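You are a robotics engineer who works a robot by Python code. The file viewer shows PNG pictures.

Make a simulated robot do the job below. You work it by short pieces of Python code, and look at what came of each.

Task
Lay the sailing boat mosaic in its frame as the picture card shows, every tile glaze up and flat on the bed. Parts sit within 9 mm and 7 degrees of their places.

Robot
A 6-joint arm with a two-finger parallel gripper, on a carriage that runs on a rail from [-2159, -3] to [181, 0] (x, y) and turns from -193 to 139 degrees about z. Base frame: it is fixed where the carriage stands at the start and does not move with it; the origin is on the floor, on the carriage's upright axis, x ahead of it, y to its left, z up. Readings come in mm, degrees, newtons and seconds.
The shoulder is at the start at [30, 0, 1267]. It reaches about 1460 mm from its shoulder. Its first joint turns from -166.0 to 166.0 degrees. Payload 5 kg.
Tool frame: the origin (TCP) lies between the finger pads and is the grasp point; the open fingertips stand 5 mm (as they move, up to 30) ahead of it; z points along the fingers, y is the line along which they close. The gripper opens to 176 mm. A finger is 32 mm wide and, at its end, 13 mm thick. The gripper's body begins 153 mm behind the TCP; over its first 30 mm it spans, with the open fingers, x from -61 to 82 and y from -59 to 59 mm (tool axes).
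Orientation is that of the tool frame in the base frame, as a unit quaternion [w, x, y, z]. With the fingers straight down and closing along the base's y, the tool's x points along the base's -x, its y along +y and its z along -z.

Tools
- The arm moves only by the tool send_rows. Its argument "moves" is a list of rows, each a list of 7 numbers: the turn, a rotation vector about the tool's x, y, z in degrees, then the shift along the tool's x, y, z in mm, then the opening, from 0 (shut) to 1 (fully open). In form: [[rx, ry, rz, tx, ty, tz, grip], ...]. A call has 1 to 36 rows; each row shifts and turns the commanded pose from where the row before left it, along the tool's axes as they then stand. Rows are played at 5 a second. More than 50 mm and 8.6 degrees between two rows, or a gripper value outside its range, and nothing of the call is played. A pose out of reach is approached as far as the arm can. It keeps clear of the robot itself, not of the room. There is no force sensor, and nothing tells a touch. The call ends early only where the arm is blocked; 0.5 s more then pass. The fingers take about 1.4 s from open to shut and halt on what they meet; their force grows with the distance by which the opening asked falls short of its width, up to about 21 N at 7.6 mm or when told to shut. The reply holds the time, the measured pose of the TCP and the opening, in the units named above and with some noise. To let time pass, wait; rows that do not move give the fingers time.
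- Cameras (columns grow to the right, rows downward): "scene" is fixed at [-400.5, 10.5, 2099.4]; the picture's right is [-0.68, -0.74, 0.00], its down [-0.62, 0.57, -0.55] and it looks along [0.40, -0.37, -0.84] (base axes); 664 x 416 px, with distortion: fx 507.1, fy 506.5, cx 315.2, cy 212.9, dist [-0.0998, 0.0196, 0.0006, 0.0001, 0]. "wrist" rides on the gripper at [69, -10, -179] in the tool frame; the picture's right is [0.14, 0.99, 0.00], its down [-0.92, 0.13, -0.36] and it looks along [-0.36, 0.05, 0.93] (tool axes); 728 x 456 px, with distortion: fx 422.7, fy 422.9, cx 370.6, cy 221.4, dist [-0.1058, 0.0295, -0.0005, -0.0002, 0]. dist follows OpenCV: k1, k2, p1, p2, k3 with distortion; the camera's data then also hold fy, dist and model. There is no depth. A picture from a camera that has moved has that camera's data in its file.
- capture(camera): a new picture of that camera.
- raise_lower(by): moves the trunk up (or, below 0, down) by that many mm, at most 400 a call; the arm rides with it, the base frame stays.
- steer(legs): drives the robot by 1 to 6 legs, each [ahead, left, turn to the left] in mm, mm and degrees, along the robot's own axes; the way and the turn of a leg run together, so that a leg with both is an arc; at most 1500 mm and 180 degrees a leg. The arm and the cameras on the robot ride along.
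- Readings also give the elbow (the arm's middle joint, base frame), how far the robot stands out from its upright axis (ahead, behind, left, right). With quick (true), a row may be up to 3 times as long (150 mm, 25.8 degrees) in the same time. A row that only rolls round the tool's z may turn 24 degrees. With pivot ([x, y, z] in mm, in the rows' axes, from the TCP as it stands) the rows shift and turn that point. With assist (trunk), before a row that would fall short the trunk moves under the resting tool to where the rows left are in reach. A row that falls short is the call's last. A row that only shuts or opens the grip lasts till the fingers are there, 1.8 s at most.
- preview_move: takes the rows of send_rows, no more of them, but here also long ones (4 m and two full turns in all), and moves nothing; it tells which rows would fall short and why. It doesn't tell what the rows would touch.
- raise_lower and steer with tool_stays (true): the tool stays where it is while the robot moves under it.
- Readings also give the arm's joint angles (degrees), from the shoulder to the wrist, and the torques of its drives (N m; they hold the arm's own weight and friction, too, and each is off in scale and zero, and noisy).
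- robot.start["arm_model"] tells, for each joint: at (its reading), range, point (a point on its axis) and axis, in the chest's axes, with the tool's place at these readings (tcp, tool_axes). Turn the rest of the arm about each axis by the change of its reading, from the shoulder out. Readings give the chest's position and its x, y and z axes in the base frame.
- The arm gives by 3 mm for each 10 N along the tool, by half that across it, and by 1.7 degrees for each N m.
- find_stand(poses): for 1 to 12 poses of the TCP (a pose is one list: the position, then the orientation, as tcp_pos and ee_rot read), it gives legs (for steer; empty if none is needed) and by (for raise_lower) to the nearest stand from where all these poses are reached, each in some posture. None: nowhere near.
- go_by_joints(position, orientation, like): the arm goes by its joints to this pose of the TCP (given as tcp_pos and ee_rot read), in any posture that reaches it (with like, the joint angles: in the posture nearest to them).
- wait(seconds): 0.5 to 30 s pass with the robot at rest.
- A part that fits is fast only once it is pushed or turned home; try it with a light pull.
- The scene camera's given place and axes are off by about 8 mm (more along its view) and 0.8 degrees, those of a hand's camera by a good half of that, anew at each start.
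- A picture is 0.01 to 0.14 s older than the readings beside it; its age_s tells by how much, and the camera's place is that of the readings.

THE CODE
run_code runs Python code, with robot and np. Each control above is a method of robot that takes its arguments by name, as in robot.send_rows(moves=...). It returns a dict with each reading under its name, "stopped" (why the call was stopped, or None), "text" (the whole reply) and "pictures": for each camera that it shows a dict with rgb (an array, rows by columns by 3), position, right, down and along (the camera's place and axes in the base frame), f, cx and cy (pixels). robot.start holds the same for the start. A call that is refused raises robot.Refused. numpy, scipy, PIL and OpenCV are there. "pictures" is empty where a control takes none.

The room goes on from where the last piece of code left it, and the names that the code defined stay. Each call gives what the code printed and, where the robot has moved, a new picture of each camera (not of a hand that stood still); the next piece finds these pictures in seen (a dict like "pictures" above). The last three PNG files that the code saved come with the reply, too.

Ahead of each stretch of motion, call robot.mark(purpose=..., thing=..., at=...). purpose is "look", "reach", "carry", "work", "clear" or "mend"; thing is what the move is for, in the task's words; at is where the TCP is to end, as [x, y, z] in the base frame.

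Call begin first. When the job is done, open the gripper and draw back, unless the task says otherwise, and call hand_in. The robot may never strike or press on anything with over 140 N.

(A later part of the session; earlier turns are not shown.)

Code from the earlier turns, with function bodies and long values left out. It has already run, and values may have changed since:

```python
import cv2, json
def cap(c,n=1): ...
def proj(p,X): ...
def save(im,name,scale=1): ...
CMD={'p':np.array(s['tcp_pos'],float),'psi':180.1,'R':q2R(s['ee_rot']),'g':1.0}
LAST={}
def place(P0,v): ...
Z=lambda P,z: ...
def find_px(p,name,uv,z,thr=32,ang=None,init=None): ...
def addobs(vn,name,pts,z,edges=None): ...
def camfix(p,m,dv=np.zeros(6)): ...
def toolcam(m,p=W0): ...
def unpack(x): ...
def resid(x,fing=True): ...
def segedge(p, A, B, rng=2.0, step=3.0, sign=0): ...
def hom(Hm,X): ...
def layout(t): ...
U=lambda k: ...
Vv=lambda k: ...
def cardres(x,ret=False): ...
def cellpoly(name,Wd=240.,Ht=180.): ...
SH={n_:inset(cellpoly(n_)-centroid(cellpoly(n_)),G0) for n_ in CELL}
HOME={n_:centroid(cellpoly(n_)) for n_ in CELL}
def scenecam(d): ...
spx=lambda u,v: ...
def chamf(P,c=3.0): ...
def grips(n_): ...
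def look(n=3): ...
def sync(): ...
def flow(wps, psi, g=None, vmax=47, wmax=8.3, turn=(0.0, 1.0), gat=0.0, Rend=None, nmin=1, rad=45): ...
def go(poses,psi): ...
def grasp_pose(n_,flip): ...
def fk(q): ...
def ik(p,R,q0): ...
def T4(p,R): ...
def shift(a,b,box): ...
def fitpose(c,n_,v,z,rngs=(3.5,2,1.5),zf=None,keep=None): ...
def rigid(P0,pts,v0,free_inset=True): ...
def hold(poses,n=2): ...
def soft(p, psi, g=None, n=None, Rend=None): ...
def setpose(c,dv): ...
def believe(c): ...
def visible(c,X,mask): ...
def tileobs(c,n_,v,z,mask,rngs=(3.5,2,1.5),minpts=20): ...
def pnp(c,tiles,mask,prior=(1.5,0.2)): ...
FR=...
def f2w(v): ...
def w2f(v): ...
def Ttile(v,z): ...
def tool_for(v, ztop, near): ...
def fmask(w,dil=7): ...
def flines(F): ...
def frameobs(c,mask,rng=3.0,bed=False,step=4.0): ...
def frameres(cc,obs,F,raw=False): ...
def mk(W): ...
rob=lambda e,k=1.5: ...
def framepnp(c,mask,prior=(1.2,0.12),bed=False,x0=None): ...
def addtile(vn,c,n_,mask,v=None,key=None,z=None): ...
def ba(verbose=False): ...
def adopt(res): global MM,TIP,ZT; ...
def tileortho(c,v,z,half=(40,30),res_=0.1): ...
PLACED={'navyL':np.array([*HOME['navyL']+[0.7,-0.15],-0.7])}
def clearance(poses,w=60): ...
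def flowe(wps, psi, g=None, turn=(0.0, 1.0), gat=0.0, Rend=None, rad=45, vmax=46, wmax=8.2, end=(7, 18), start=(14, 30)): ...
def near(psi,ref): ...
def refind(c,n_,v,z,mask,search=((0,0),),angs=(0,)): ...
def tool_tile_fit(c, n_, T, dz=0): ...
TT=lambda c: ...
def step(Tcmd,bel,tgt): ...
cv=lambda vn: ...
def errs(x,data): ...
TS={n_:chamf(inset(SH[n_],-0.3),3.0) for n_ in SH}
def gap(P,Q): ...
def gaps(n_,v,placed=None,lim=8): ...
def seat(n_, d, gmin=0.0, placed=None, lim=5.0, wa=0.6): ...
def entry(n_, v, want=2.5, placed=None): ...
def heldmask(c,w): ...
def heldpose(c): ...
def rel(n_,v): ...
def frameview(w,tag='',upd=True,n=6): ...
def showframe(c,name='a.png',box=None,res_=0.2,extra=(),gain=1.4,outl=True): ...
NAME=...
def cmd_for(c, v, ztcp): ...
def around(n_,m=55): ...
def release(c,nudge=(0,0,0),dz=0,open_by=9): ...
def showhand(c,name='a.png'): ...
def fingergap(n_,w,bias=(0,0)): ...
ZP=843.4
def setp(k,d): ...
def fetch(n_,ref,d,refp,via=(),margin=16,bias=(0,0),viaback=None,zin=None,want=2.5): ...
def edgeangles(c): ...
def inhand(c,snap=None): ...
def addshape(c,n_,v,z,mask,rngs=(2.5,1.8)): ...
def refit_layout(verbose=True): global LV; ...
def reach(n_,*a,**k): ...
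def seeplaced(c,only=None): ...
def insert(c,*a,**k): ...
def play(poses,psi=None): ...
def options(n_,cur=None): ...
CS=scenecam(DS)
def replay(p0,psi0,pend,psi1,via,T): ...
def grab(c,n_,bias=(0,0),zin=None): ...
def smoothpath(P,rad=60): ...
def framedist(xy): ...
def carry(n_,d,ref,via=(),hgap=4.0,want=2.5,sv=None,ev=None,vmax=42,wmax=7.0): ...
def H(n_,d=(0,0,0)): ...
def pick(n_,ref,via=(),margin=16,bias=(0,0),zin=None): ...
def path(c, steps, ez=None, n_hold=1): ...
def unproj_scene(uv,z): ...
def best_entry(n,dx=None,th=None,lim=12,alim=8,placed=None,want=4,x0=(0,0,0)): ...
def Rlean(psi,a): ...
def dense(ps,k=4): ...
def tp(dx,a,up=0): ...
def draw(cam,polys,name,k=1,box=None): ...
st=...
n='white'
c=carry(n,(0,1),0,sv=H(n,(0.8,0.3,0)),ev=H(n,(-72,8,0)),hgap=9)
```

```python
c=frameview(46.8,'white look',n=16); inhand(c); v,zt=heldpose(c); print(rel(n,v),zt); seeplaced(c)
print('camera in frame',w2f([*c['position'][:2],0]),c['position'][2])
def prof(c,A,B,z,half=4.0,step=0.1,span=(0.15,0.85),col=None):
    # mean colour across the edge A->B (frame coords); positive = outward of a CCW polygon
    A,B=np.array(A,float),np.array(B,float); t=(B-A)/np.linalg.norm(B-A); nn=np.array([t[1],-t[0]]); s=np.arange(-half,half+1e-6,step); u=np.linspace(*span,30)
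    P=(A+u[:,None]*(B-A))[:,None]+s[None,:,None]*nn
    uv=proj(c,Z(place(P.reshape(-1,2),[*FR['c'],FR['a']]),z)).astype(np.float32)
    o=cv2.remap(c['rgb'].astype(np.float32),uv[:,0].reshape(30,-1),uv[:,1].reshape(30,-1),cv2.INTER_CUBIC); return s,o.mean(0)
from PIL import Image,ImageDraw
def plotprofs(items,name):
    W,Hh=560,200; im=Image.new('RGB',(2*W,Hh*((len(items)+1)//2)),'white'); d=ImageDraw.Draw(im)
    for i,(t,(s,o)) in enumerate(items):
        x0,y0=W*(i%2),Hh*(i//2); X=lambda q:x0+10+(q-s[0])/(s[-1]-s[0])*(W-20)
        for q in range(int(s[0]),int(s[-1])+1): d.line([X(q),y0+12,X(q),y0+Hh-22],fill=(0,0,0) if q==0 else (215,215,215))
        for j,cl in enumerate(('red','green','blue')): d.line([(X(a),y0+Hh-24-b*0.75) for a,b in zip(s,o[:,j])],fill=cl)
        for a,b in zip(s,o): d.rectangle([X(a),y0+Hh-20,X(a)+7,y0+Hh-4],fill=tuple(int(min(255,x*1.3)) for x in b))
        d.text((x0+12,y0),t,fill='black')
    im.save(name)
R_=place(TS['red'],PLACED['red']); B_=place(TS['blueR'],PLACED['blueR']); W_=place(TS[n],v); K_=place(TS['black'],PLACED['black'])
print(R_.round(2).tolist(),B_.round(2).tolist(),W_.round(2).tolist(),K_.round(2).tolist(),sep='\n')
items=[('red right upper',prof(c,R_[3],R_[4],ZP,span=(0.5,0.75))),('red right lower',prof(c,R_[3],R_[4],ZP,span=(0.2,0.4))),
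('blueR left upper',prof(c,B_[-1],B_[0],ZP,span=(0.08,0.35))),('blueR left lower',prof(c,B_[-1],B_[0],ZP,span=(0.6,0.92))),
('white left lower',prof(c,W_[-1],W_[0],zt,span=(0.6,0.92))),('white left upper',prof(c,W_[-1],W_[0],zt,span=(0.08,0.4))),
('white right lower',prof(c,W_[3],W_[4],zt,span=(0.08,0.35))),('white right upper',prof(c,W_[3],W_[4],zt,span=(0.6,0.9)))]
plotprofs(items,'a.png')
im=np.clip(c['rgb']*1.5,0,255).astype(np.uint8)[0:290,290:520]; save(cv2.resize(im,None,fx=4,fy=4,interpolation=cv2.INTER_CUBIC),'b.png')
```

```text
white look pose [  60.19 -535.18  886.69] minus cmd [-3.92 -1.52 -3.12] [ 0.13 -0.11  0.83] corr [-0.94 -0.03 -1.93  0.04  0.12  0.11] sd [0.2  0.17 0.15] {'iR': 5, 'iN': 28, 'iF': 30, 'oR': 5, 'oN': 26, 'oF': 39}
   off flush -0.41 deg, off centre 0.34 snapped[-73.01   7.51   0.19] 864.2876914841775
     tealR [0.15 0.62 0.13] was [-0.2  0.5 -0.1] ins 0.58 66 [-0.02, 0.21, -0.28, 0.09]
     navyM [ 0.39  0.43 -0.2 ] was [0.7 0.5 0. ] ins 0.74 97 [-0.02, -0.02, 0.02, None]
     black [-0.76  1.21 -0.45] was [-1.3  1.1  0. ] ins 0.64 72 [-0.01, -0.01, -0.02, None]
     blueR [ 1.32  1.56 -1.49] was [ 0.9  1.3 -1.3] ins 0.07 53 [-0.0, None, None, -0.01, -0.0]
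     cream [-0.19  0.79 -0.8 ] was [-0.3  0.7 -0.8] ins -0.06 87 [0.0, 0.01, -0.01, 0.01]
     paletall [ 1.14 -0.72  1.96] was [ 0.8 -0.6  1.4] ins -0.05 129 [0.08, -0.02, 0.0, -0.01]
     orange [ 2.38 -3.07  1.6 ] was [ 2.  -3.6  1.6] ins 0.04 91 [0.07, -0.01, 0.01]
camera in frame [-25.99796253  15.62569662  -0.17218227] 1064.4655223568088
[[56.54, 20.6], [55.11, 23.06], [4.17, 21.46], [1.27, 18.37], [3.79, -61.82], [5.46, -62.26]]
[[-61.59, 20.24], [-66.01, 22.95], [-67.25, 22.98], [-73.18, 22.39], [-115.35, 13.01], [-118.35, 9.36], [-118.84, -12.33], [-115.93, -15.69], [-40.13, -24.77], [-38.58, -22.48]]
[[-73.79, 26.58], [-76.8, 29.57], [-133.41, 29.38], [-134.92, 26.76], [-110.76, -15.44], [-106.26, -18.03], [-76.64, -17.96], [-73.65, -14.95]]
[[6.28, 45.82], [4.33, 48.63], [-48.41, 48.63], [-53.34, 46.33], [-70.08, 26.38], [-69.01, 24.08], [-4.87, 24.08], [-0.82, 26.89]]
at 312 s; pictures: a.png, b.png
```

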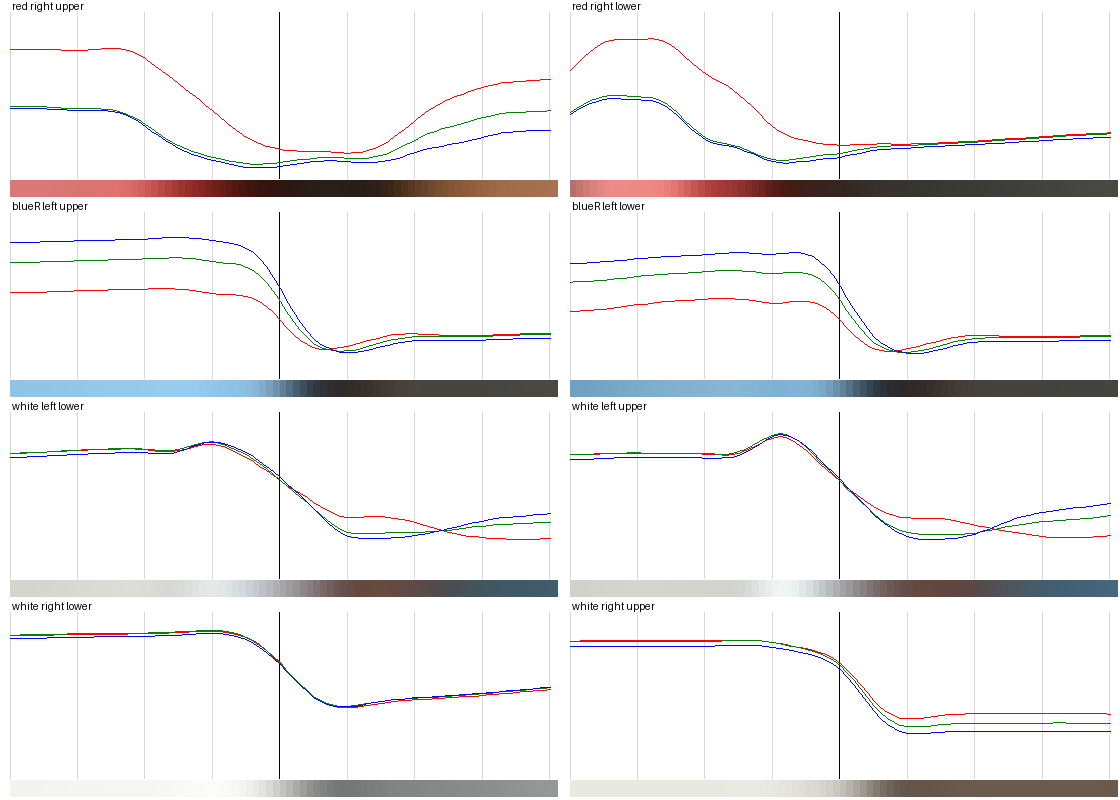

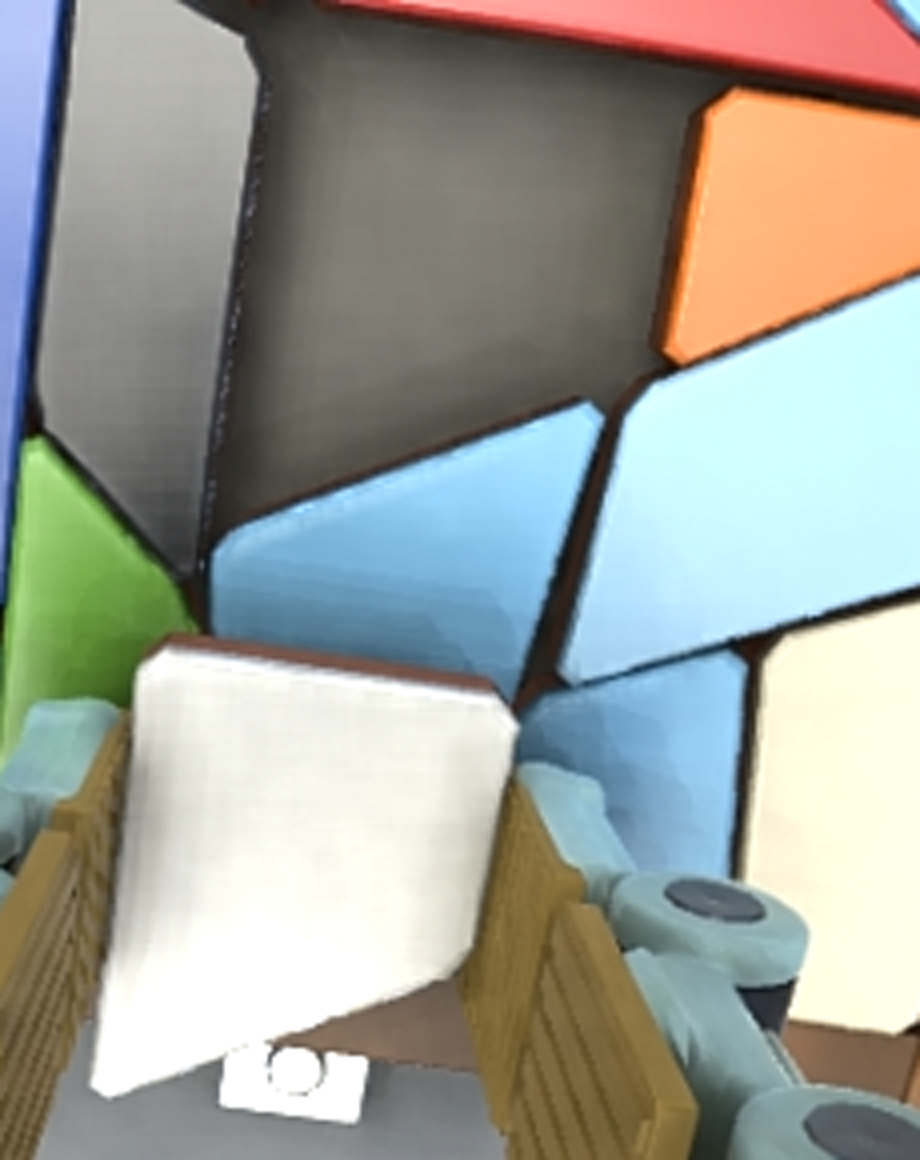

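```python
setp('red',(2.55,0.2,1.0)); setp('blueR',(0.75,1.3,-1.3)); setp('black',(-1.1,1.0,-0.1)); setp('paletall',(0.8,-0.75,1.8)); setp('orange',(2.05,-3.35,1.6))
x,gg=best_entry(n,alim=1); print(x,gg); T0=np.array([x[0],0.25,x[2]]); print(gaps(n,H(n,T0)))
robot.mark(purpose='carry',thing=NAME[n],at=[135.0,-542.0,875.2])
c['e']=c['e']+[0.2,0.2,0]
c=path(c,[(T0+(-66,6.5,0),886.7),(T0+(-46,4.5,0),886.7),(T0+(-24,2.3,0),886.2),(T0+(-8,0.7,0),885),(T0+(-1.5,0,0),883.3),(T0,881.8),(T0,881.4)],ez=-2.5)
showframe(c,'b.png',box=(-100,40,-70,45),res_=0.12)
```

```text
[ 1.41  0.08 -1.    1.37] {'black': 1.37, 'brown': 5.77, 'blueR': 1.37, 'paletall': 5.43, 'red': 1.37, 'orange': 3.83}
{'black': 1.2, 'brown': 5.66, 'blueR': 1.44, 'paletall': 5.57, 'red': 1.37, 'orange': 4.0}
t 313.6 cmd [ 138.3 -540.9  883.9] meas [137.5, -541.3, 882.4] rot err [ 0.12  0.11 -0.8 ] w 46.8 j [78.9, 25.0, 0.0, 130.3, 0.3, 24.8, 101.7]
   torques [0.32, -44.95, -1.05, -20.84, 0.14, 0.77, 0.79]
white in pose [ 135.6  -542.61  881.55] minus cmd [-2.71 -1.72 -2.35] [ 0.21 -0.03  0.85] corr [-0.54  1.18 -1.58  0.03  0.09  0.01] sd [0.32 0.16 0.15] {'iR': 9, 'iN': 31, 'iF': 28, 'oR': 12, 'oN': 38, 'oF': 37}
   off flush -0.25 deg, off centre 0.21 snapped  in hand [ 0.06 -0.13  0.19 -0.11] [-0.29, 0.27, -0.74, 0.14] 107 [ 0.87 -2.09 22.41]
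  held [ 2.41 -0.09 -1.01] top 859.15 {'black': 1.54, 'brown': 5.18, 'blueR': 2.16, 'paletall': 5.79, 'red': 0.38, 'orange': 3.65}
     tealM [2.08 0.45 0.16] was [1.8 0.1 0.2] ins 0.50 107 [-0.04, 0.1, -0.24, 0.16]
     navyM [0.68 0.28 0.12] was [0.7 0.5 0. ] ins 0.62 65 [-0.03, None, -0.03, 0.01]
     brown [-0.02  1.42  0.23] was [0.2 1.2 0.1] ins 0.45 80 [-0.09, 0.12, -0.0, 0.07]
     yellow [-0.14 -0.97  0.73] was [ 0.2 -0.7  0.5] ins 0.24 50 [-0.04, 0.0, -0.01, None]
     blueR [ 0.41  1.67 -1.66] was [ 0.75  1.3  -1.3 ] ins 0.25 85 [None, 0.0, -0.01, 0.01, None]
     bluesm [-1.46  2.44 -0.14] was [-0.55  1.3  -0.1 ] ins 0.51 48 [-0.0, -0.0, None, -0.01]
     paletall [ 0.5  -0.62  1.88] was [ 0.8  -0.75  1.8 ] ins 0.06 70 [0.03, -0.04, 0.03, -0.01]
     paletop [ 1.11 -0.48  1.03] was [ 1.25 -0.5   0.9 ] ins 0.18 112 [0.05, -0.28, 0.04, -0.04]
     palesm [0.64 1.   1.04] was [0.4 1.  1.4] ins 0.31 79 [0.26, -0.02, 0.04, -0.01]
     bluetri [1.61 0.11 0.1 ] was [1.4  0.35 0.1 ] ins 0.07 90 [-0.01, -0.0, 0.01]
     red [1.99 0.43 1.13] was [2.55 0.2  1.  ] ins 0.51 112 [-0.02, -0.01, -0.05]
     orange [ 1.95 -3.41  1.23] was [ 2.05 -3.35  1.6 ] ins 0.15 62 [-0.01, -0.03, 0.01]
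at 314 s; pictures: scene, wrist, b.png
```

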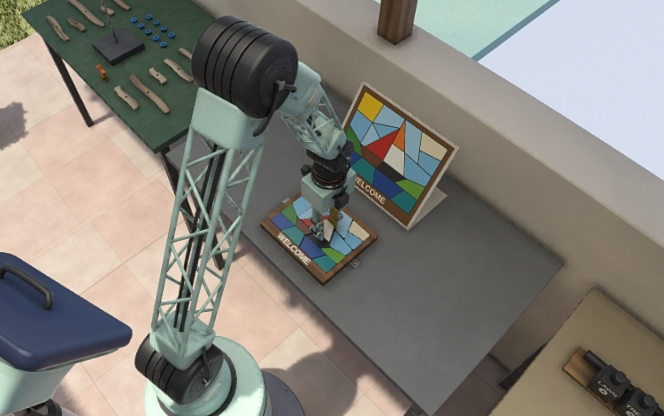

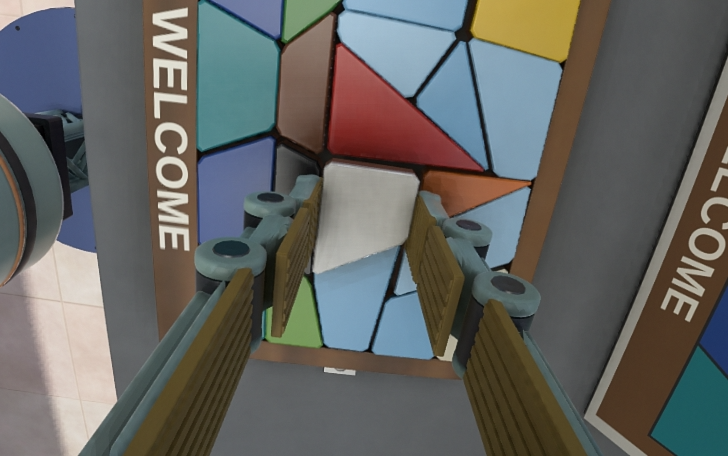

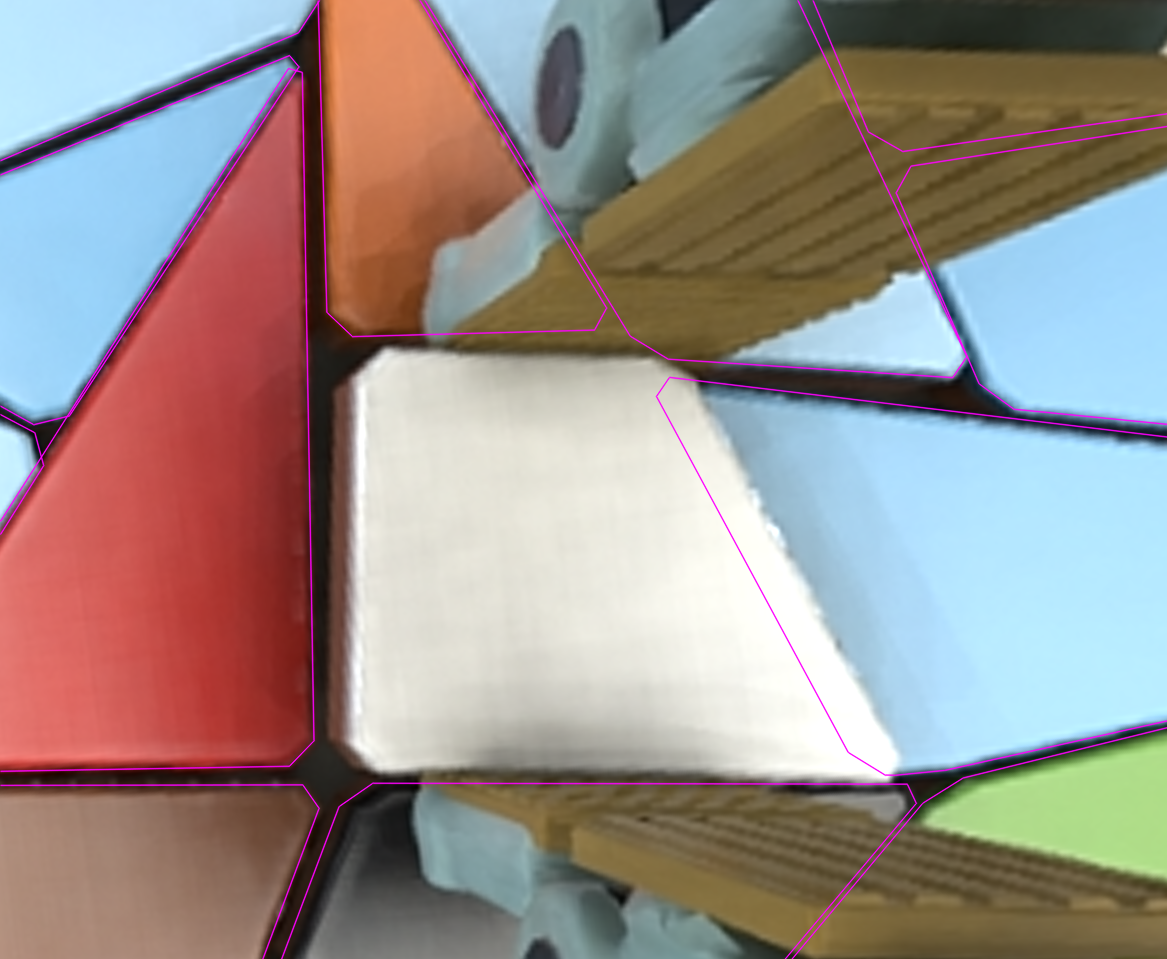

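```python
d=np.array([2.1,-0.1,-0.8])
c=path(c,[(d,880.0),(d,878.0),(d,876.2),(d,875.1)],ez=-2.3)
showframe(c,'b.png',box=(-100,40,-70,45),res_=0.12)
```

```text
t 314.7 cmd [ 138.  -540.9  877.4] meas [136.4, -540.1, 876.4] rot err [ 0.23  0.11 -0.6 ] w 46.8 j [79.0, 25.5, 0.0, 130.7, 0.4, 24.0, 101.5]
   torques [0.61, -45.68, -0.81, -20.16, 0.25, 0.8, 0.72]
white in pose [ 134.66 -541.66  875.37] minus cmd [-3.35 -0.76 -2.03] [ 0.25 -0.11  0.65] corr [-0.02  0.04 -1.56  0.05  0.09  0.02] sd [0.33 0.16 0.14] {'iR': 14, 'iN': 30, 'iF': 25, 'oR': 11, 'oN': 38, 'oF': 37}
   off flush -0.25 deg, off centre 0.15 snapped  in hand [-0.04 -0.11  0.22 -0.05] [-0.31, 0.2, -0.65, 0.15] 107 [ 0.79 -2.1  22.41]
  held [ 1.42  0.89 -1.  ] top 852.97 {'black': 0.56, 'brown': 5.2, 'blueR': 1.76, 'paletall': 6.12, 'red': 1.36, 'orange': 4.64}
     tealM [2.12 0.48 0.18] was [1.8 0.1 0.2] ins 0.52 105 [-0.05, 0.08, -0.2, 0.15]
     navyM [ 0.75  0.34 -0.11] was [0.7 0.5 0. ] ins 0.66 63 [-0.01, None, -0.03, 0.03]
     brown [0.03 1.4  0.29] was [0.2 1.2 0.1] ins 0.46 78 [-0.06, 0.07, -0.01, 0.06]
     yellow [-0.01 -0.94  0.66] was [ 0.2 -0.7  0.5] ins 0.16 48 [0.04, -0.0, -0.01, None]
     blueR [ 0.45  1.67 -1.63] was [ 0.75  1.3  -1.3 ] ins 0.27 84 [0.03, -0.03, -0.03, 0.02, None]
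     bluesm [-1.26  2.4  -0.05] was [-0.55  1.3  -0.1 ] ins 0.52 47 [-0.02, 0.01, None, -0.02]
     paletall [ 0.6  -0.55  1.8 ] was [ 0.8  -0.75  1.8 ] ins 0.07 63 [0.04, -0.03, 0.02, -0.03]
     paletop [ 1.15 -0.48  0.97] was [ 1.25 -0.5   0.9 ] ins 0.18 112 [0.07, -0.4, 0.09, -0.08]
     palesm [0.7  0.98 1.26] was [0.4 1.  1.4] ins 0.30 79 [0.15, -0.04, 0.02, -0.03]
     bluetri [1.67 0.13 0.13] was [1.4  0.35 0.1 ] ins 0.08 90 [-0.04, 0.0, 0.0]
     red [2.07 0.46 1.13] was [2.55 0.2  1.  ] ins 0.50 110 [-0.02, 0.01, -0.08]
     orange [ 1.91 -3.01  1.06] was [ 2.05 -3.35  1.6 ] ins 0.03 59 [-0.0, -0.02, 0.03]
at 315 s; pictures: scene, wrist, b.png
```

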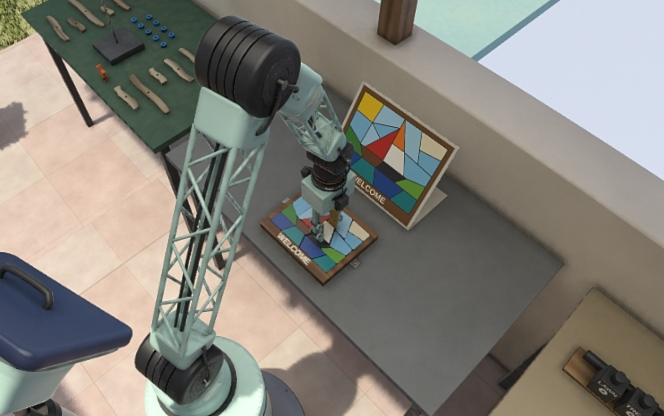

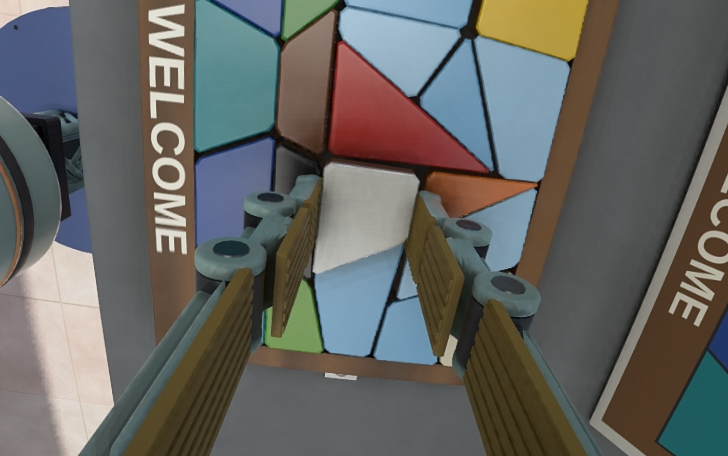

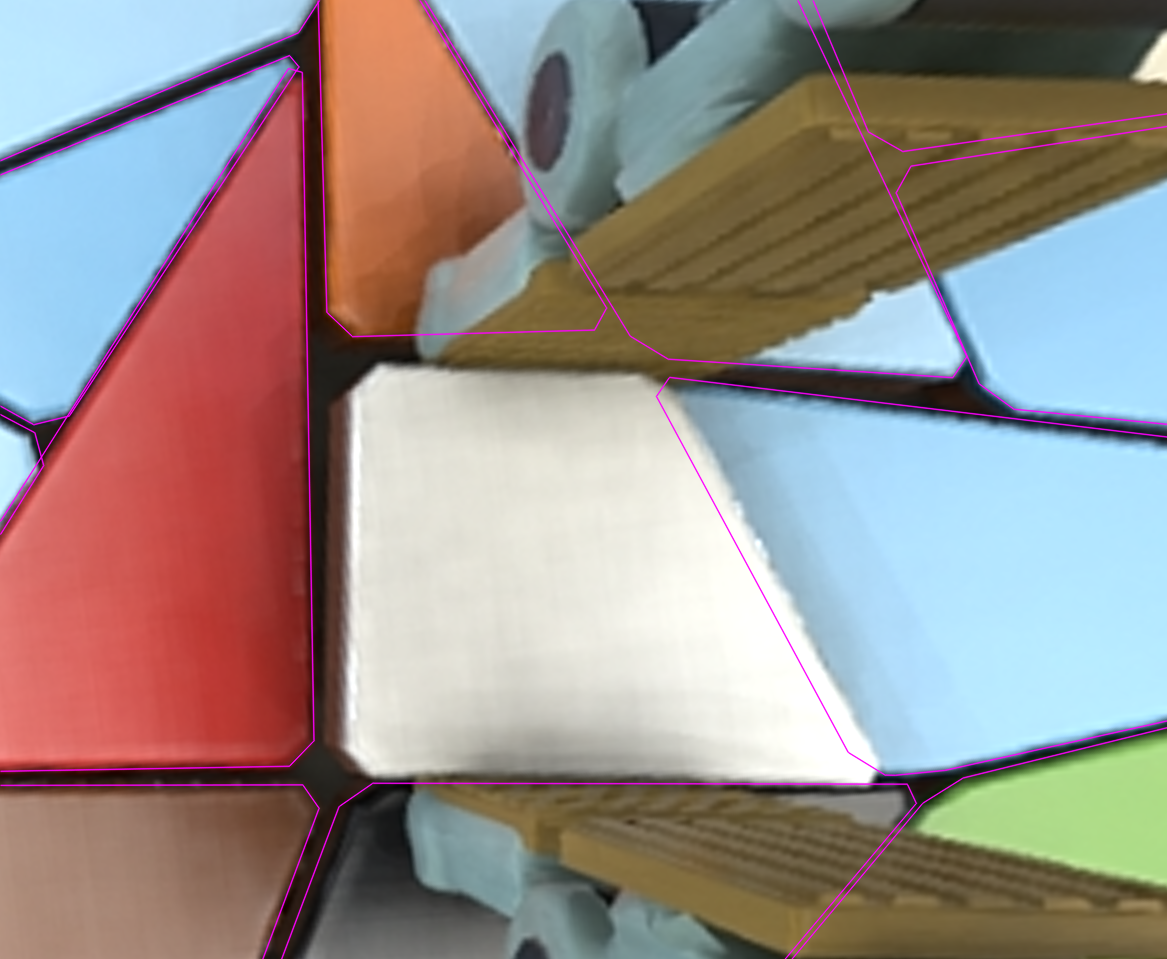

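```python
c=release(c,open_by=6)
showframe(c,'b.png',box=(-100,40,-70,45),res_=0.12,outl=False)
```

```text
t 315.7 cmd [ 138.  -540.9  877.4] meas [136.3, -540.2, 876.3] rot err [ 0.12  0.11 -0.6 ] w 52.3 j [79.0, 25.5, 0.0, 130.7, 0.3, 23.9, 101.6]
white let go pose [ 134.28 -541.92  875.01] minus cmd [-3.73 -1.02 -2.39] [ 0.21 -0.09  0.64] corr [-0.42 -0.1  -1.86  0.05  0.09  0.02] sd [0.31 0.15 0.14] {'iR': 13, 'iN': 29, 'iF': 26, 'oR': 12, 'oN': 33, 'oF': 36}
  lies [1.07 0.87 1.3 ] ins 0.10 107 [-0.1, 0.14, -0.42, 0.15] rms 0.24 {'black': 0.63, 'brown': 5.31, 'blueR': 0.09, 'paletall': 6.0, 'red': 2.21, 'orange': 5.49}
     tealM [2.   0.47 0.11] was [1.8 0.1 0.2] ins 0.51 105 [-0.02, 0.1, -0.2, 0.17]
     navyM [ 0.73  0.36 -0.17] was [0.7 0.5 0. ] ins 0.66 62 [0.01, None, -0.02, 0.02]
     brown [-0.    1.4   0.27] was [0.2 1.2 0.1] ins 0.47 76 [-0.04, 0.04, -0.02, 0.03]
     yellow [ 0.   -0.83  0.7 ] was [ 0.2 -0.7  0.5] ins 0.13 47 [0.05, -0.0, 0.03, None]
     blueR [ 0.42  1.64 -1.4 ] was [ 0.75  1.3  -1.3 ] ins 0.24 117 [-0.07, -0.03, 0.02, -0.03, 0.03]
     bluesm [-1.25  2.23 -0.12] was [-0.55  1.3  -0.1 ] ins 0.38 51 [0.07, -0.04, 0.99, -0.07]
     paletall [ 0.54 -0.53  1.84] was [ 0.8  -0.75  1.8 ] ins 0.02 71 [-0.01, 0.0, 0.0, -0.02]
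     paletop [ 1.13 -0.45  1.01] was [ 1.25 -0.5   0.9 ] ins 0.18 112 [0.06, -0.34, 0.08, -0.06]
     palesm [0.67 1.01 1.24] was [0.4 1.  1.4] ins 0.30 79 [0.3, 0.01, 0.03, -0.01]
     bluetri [1.63 0.14 0.1 ] was [1.4  0.35 0.1 ] ins 0.08 90 [-0.03, 0.02, -0.0]
     red [1.94 0.43 1.25] was [2.55 0.2  1.  ] ins 0.45 131 [0.01, -0.01, -0.05]
     orange [ 1.84 -2.98  1.22] was [ 2.05 -3.35  1.6 ] ins 0.00 63 [-0.05, -0.06, 0.05]
     white [1.07 0.87 1.29] was [1.07 0.87 1.3 ] ins 0.10 107 [-0.09, 0.14, -0.42, 0.15]
at 316 s; pictures: scene, wrist, b.png
```

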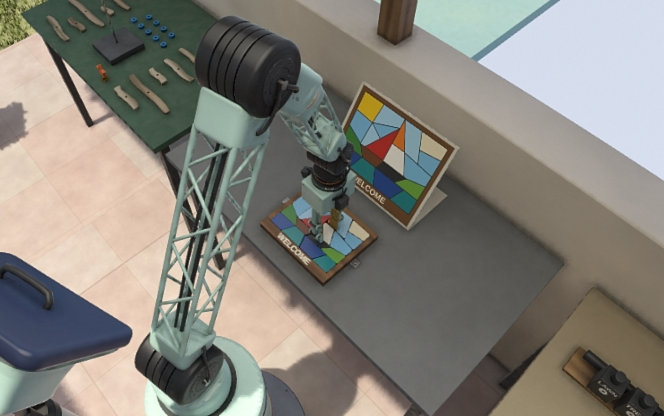

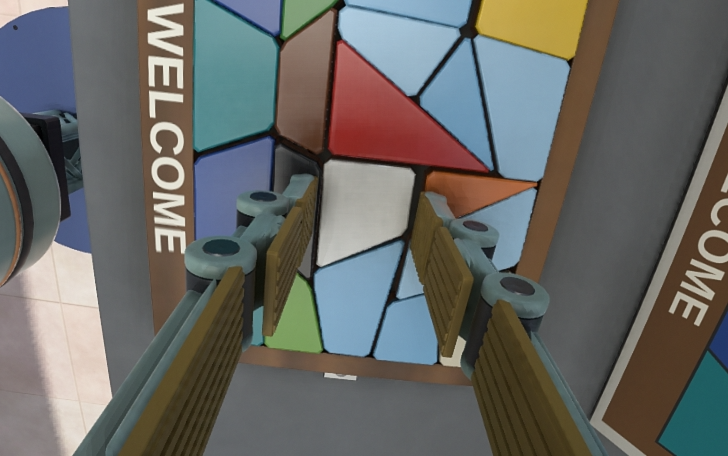

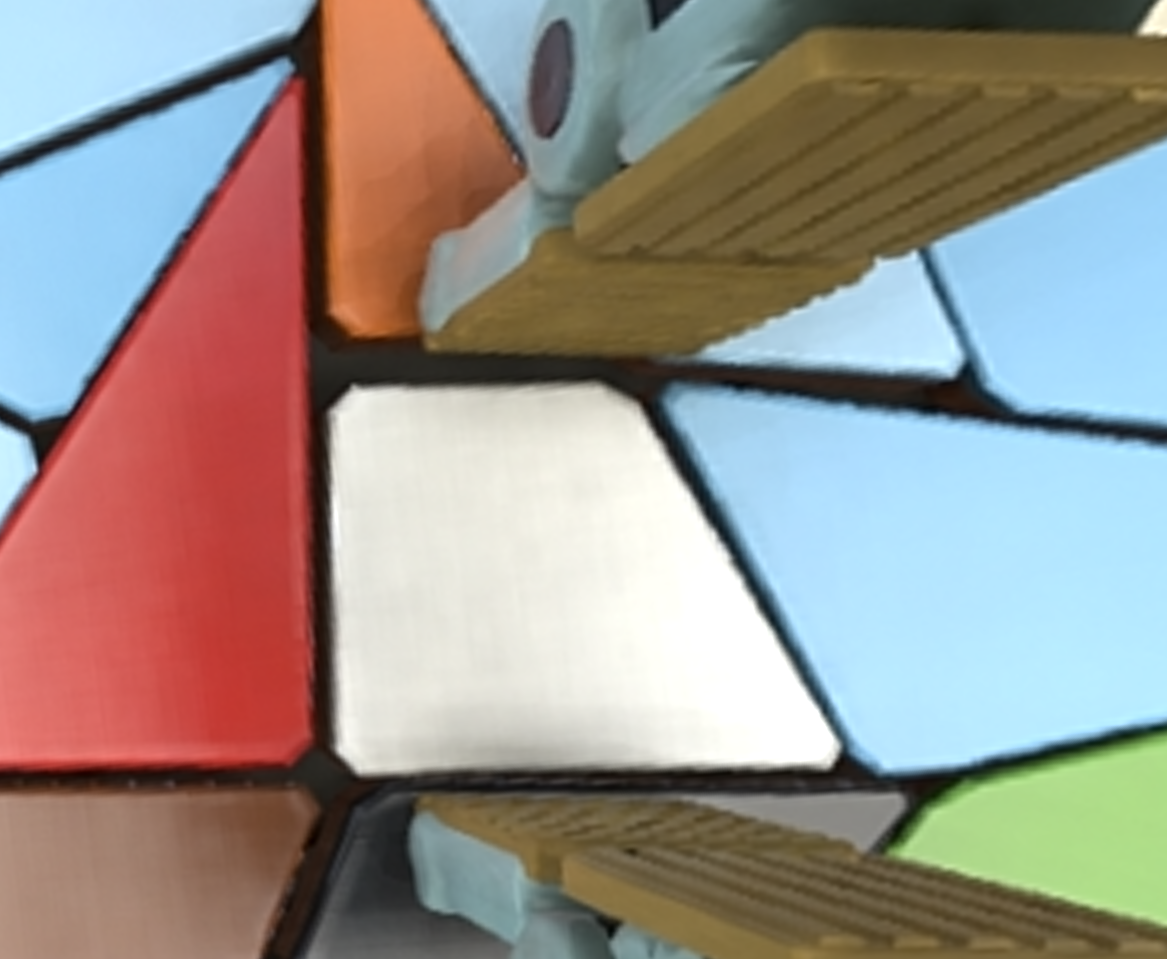

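```python
tgt=np.array([315.,-520.,1015.])
robot.mark(purpose='clear',thing='the finished mosaic',at=[*map(float,tgt)])
ps=flowe([(*CMD['p'][:2],950),tgt],CMD['psi'],g=1.0,gat=0.12,end=(8,22)); ps=hold(ps,2)
print(clearance(dense(ps),176)); r=play(ps,CMD['psi'])
c0=look(16); save(np.clip(c0['rgb']*1.25,0,255).astype(np.uint8),'a.png')
S=dict(CS,rgb=cap('scene',12)['rgb']); save(cv2.resize(np.clip(S['rgb']*1.2,0,255).astype(np.uint8)[70:300,240:480],None,fx=4,fy=4,interpolation=cv2.INTER_CUBIC),'b.png')
```

```text
(np.float64(92.6), 'fing', 0)
t 317.8 cmd [ 315. -520. 1015.] meas [310.2, -515.2, 1011.4] rot err [-0.11  0.   -0.6 ] w 176.0 j [61.4, 17.3, 0.0, 120.2, -0.3, 42.5, 119.6]
at 318 s; pictures: scene, wrist, a.png, b.png
```

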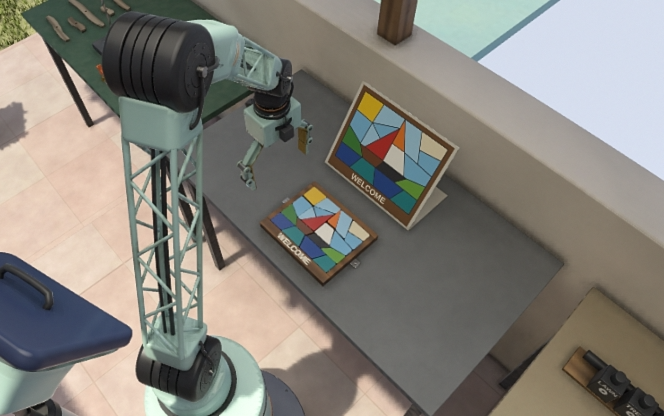

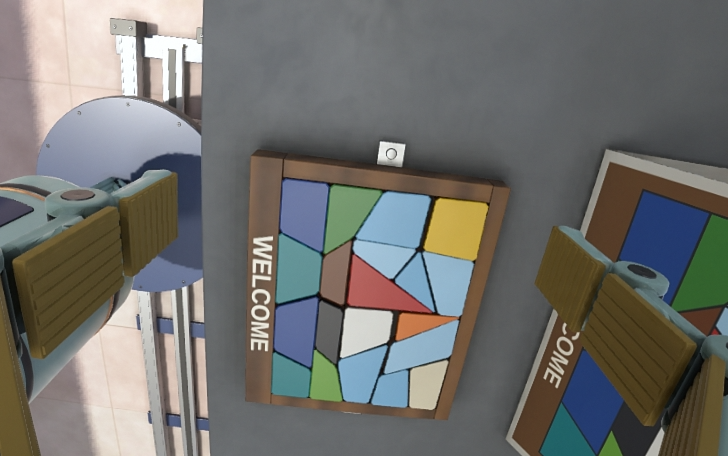

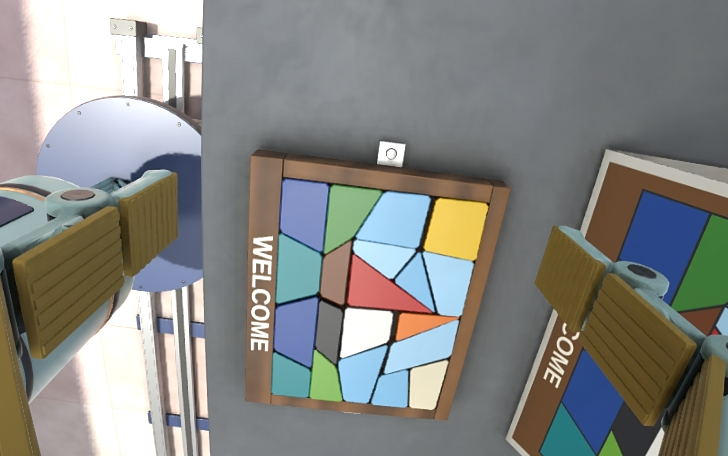

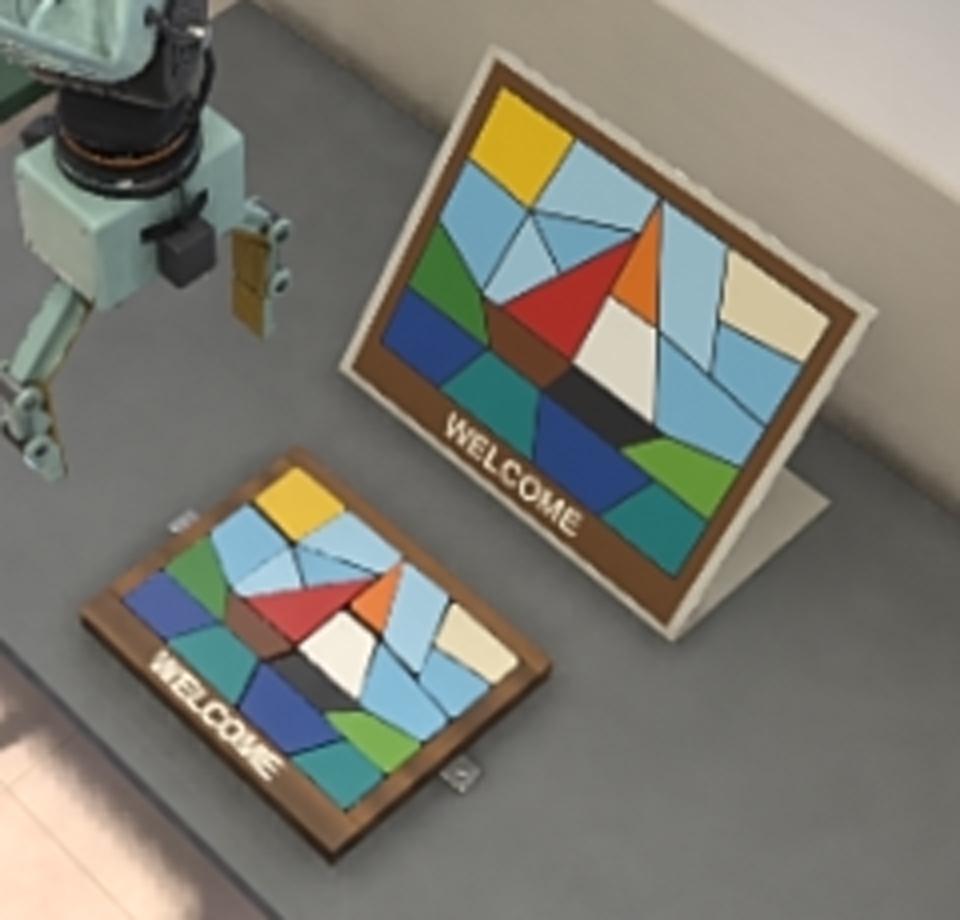

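```python
mask=np.zeros(c0['rgb'].shape[:2],bool); cf=framepnp(c0,mask); cf['mask']=mask; cf['w']=176
print(cf['x'].round(2),{k:len(v) for k,v in cf['fobs'].items()})
for k,u in PLACED.items():
    f=tileobs(cf,k,f2w(u),ZP,mask,rngs=(2.5,1.8),minpts=30)
    if f is None: print(k,'no fit; last',rel(k,u)); continue
    d=rel(k,w2f(f[0])); print('%-9s off %.1f mm, %.1f deg'%(k,np.hypot(*d[:2]),d[2]),d,'vs close views',(d-rel(k,u)).round(1),'ins %.2f'%f[0][3],f[2])
showframe(cf,'a.png',box=(-140,140,-110,122),res_=0.27,gain=1.1,outl=False,extra=[(place(TS[k],[*HOME[k],0]),(255,0,255)) for k in HOME])
a=robot.start['pictures']['scene']['rgb'].astype(np.float32); b=S['rgb']
save(np.vstack([a,np.clip(np.abs(a-b)*3,0,255)]).astype(np.uint8),'b.png')
```

```text
[-1.43 -1.49 -1.24 -0.06 -0.03  0.12] {'iL': 44, 'iR': 32, 'iN': 59, 'iF': 48, 'oL': 46, 'oR': 14, 'oN': 57, 'oF': 62}
navyL     off 1.5 mm, 0.2 deg [1.38 0.57 0.21] vs close views [0.7 0.1 0.3] ins 0.88 [0.12, -0.1, 0.03, -0.09]
tealM     off 2.6 mm, 0.2 deg [2.51 0.56 0.24] vs close views [0.7 0.5 0. ] ins 0.54 [-0.04, 0.15, -0.25, 0.12]
tealR     off 1.4 mm, -0.1 deg [ 1.1   0.85 -0.1 ] vs close views [1.3 0.4 0. ] ins 0.59 [-0.1, 0.21, -0.26, 0.23]
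navyM     off 1.5 mm, -0.5 deg [ 1.4   0.64 -0.54] vs close views [ 0.7  0.1 -0.5] ins 0.58 [-0.34, 0.25, -0.08, 0.3]
greenD    off 1.5 mm, 0.5 deg [0.48 1.43 0.49] vs close views [0.4 0.2 0.2] ins 0.27 [-0.01, 0.07, -0.07, 0.03]
greenL    off 1.8 mm, -0.1 deg [ 0.44  1.72 -0.06] vs close views [ 1.   0.6 -0.1] ins 0.23 [-0.0, -0.14, 0.09, -0.16]
black     off 1.8 mm, 0.6 deg [-1.31  1.29  0.55] vs close views [-0.2  0.3  0.6] ins 0.83 [0.18, -0.37, 0.08, -0.41]
brown     off 1.5 mm, 0.2 deg [0.52 1.43 0.2 ] vs close views [0.3 0.2 0.1] ins 0.45 [-0.1, 0.1, -0.02, 0.06]
blueL     off 2.0 mm, 1.3 deg [0.59 1.96 1.33] vs close views [0.4 0.1 0.3] ins 0.21 [-0.13, 0.09, -0.12, 0.18]
yellow    off 0.9 mm, 0.8 deg [ 0.59 -0.69  0.81] vs close views [0.4 0.  0.3] ins 0.10 [-0.09, 0.1, -0.06, 0.07]
blueR     off 2.3 mm, -1.4 deg [ 1.47  1.79 -1.41] vs close views [ 0.7  0.5 -0.1] ins 0.34 [0.14, -0.02, -0.01, 0.0, -0.03]
bluesm    off 1.8 mm, -0.8 deg [ 0.15  1.79 -0.78] vs close views [ 0.7  0.5 -0.7] ins 0.08 [0.28, -0.27, 0.11, -0.48]
cream     off 1.4 mm, -0.7 deg [ 0.49  1.28 -0.72] vs close views [0.8 0.6 0.1] ins 0.09 [0.04, -0.22, 0.02, -0.1]
paletall  off 1.5 mm, 1.6 deg [ 1.47 -0.36  1.64] vs close views [ 0.7  0.4 -0.2] ins 0.17 [0.06, 0.01, 0.06, -0.07]
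paletop   off 1.5 mm, 0.8 deg [ 1.42 -0.34  0.83] vs close views [ 0.2  0.2 -0.1] ins 0.32 [0.05, -0.92, 0.12, -0.11]
palesm    off 1.5 mm, 1.0 deg [0.98 1.16 0.97] vs close views [ 0.6  0.2 -0.4] ins 0.49 [0.3, -0.03, 0.0, -0.0]
bluetri   off 2.3 mm, 0.2 deg [2.24 0.35 0.18] vs close views [0.8 0.  0.1] ins 0.09 [-0.01, -0.01, 0.03]
red       off 2.6 mm, 1.1 deg [2.53 0.72 1.11] vs close views [-0.   0.5  0.1] ins 0.71 [-0.02, 0.0, -0.04]
orange    off 4.0 mm, 0.4 deg [ 2.65 -3.01  0.38] vs close views [ 0.6  0.3 -1.2] ins 0.11 [-0.03, -0.01, 0.06]
white     off 2.3 mm, 1.3 deg [1.94 1.17 1.28] vs close views [ 0.9  0.3 -0. ] ins 0.12 [-0.03, 0.08, -0.21, 0.13]
at 318 s; pictures: a.png, b.png
```

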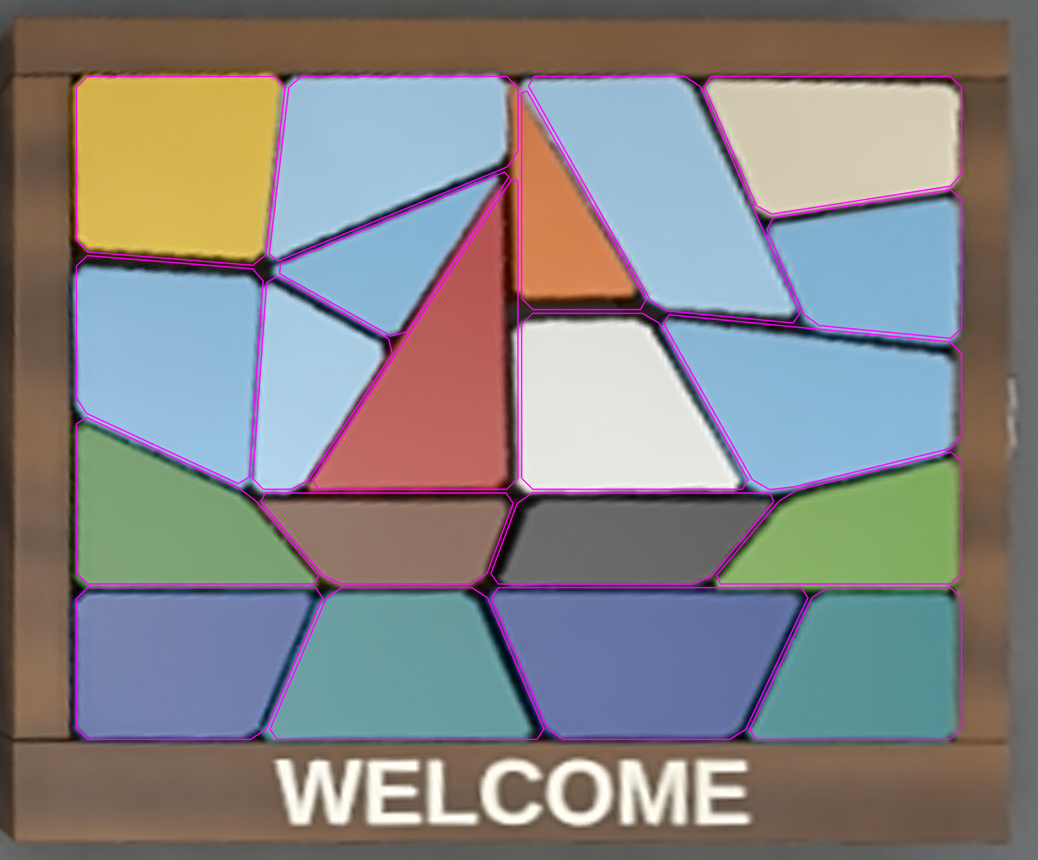

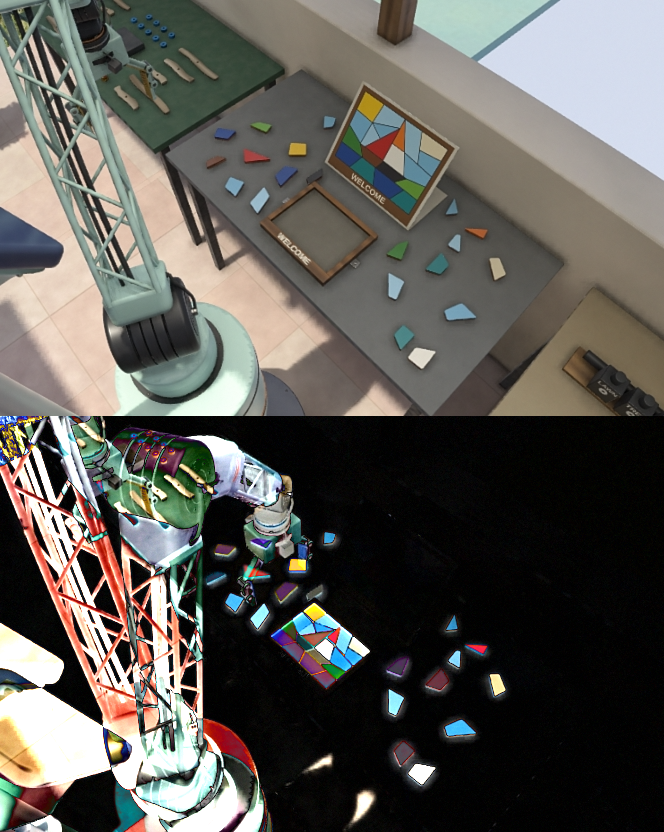

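Request:
hand_in()

```text
Handed in.
```

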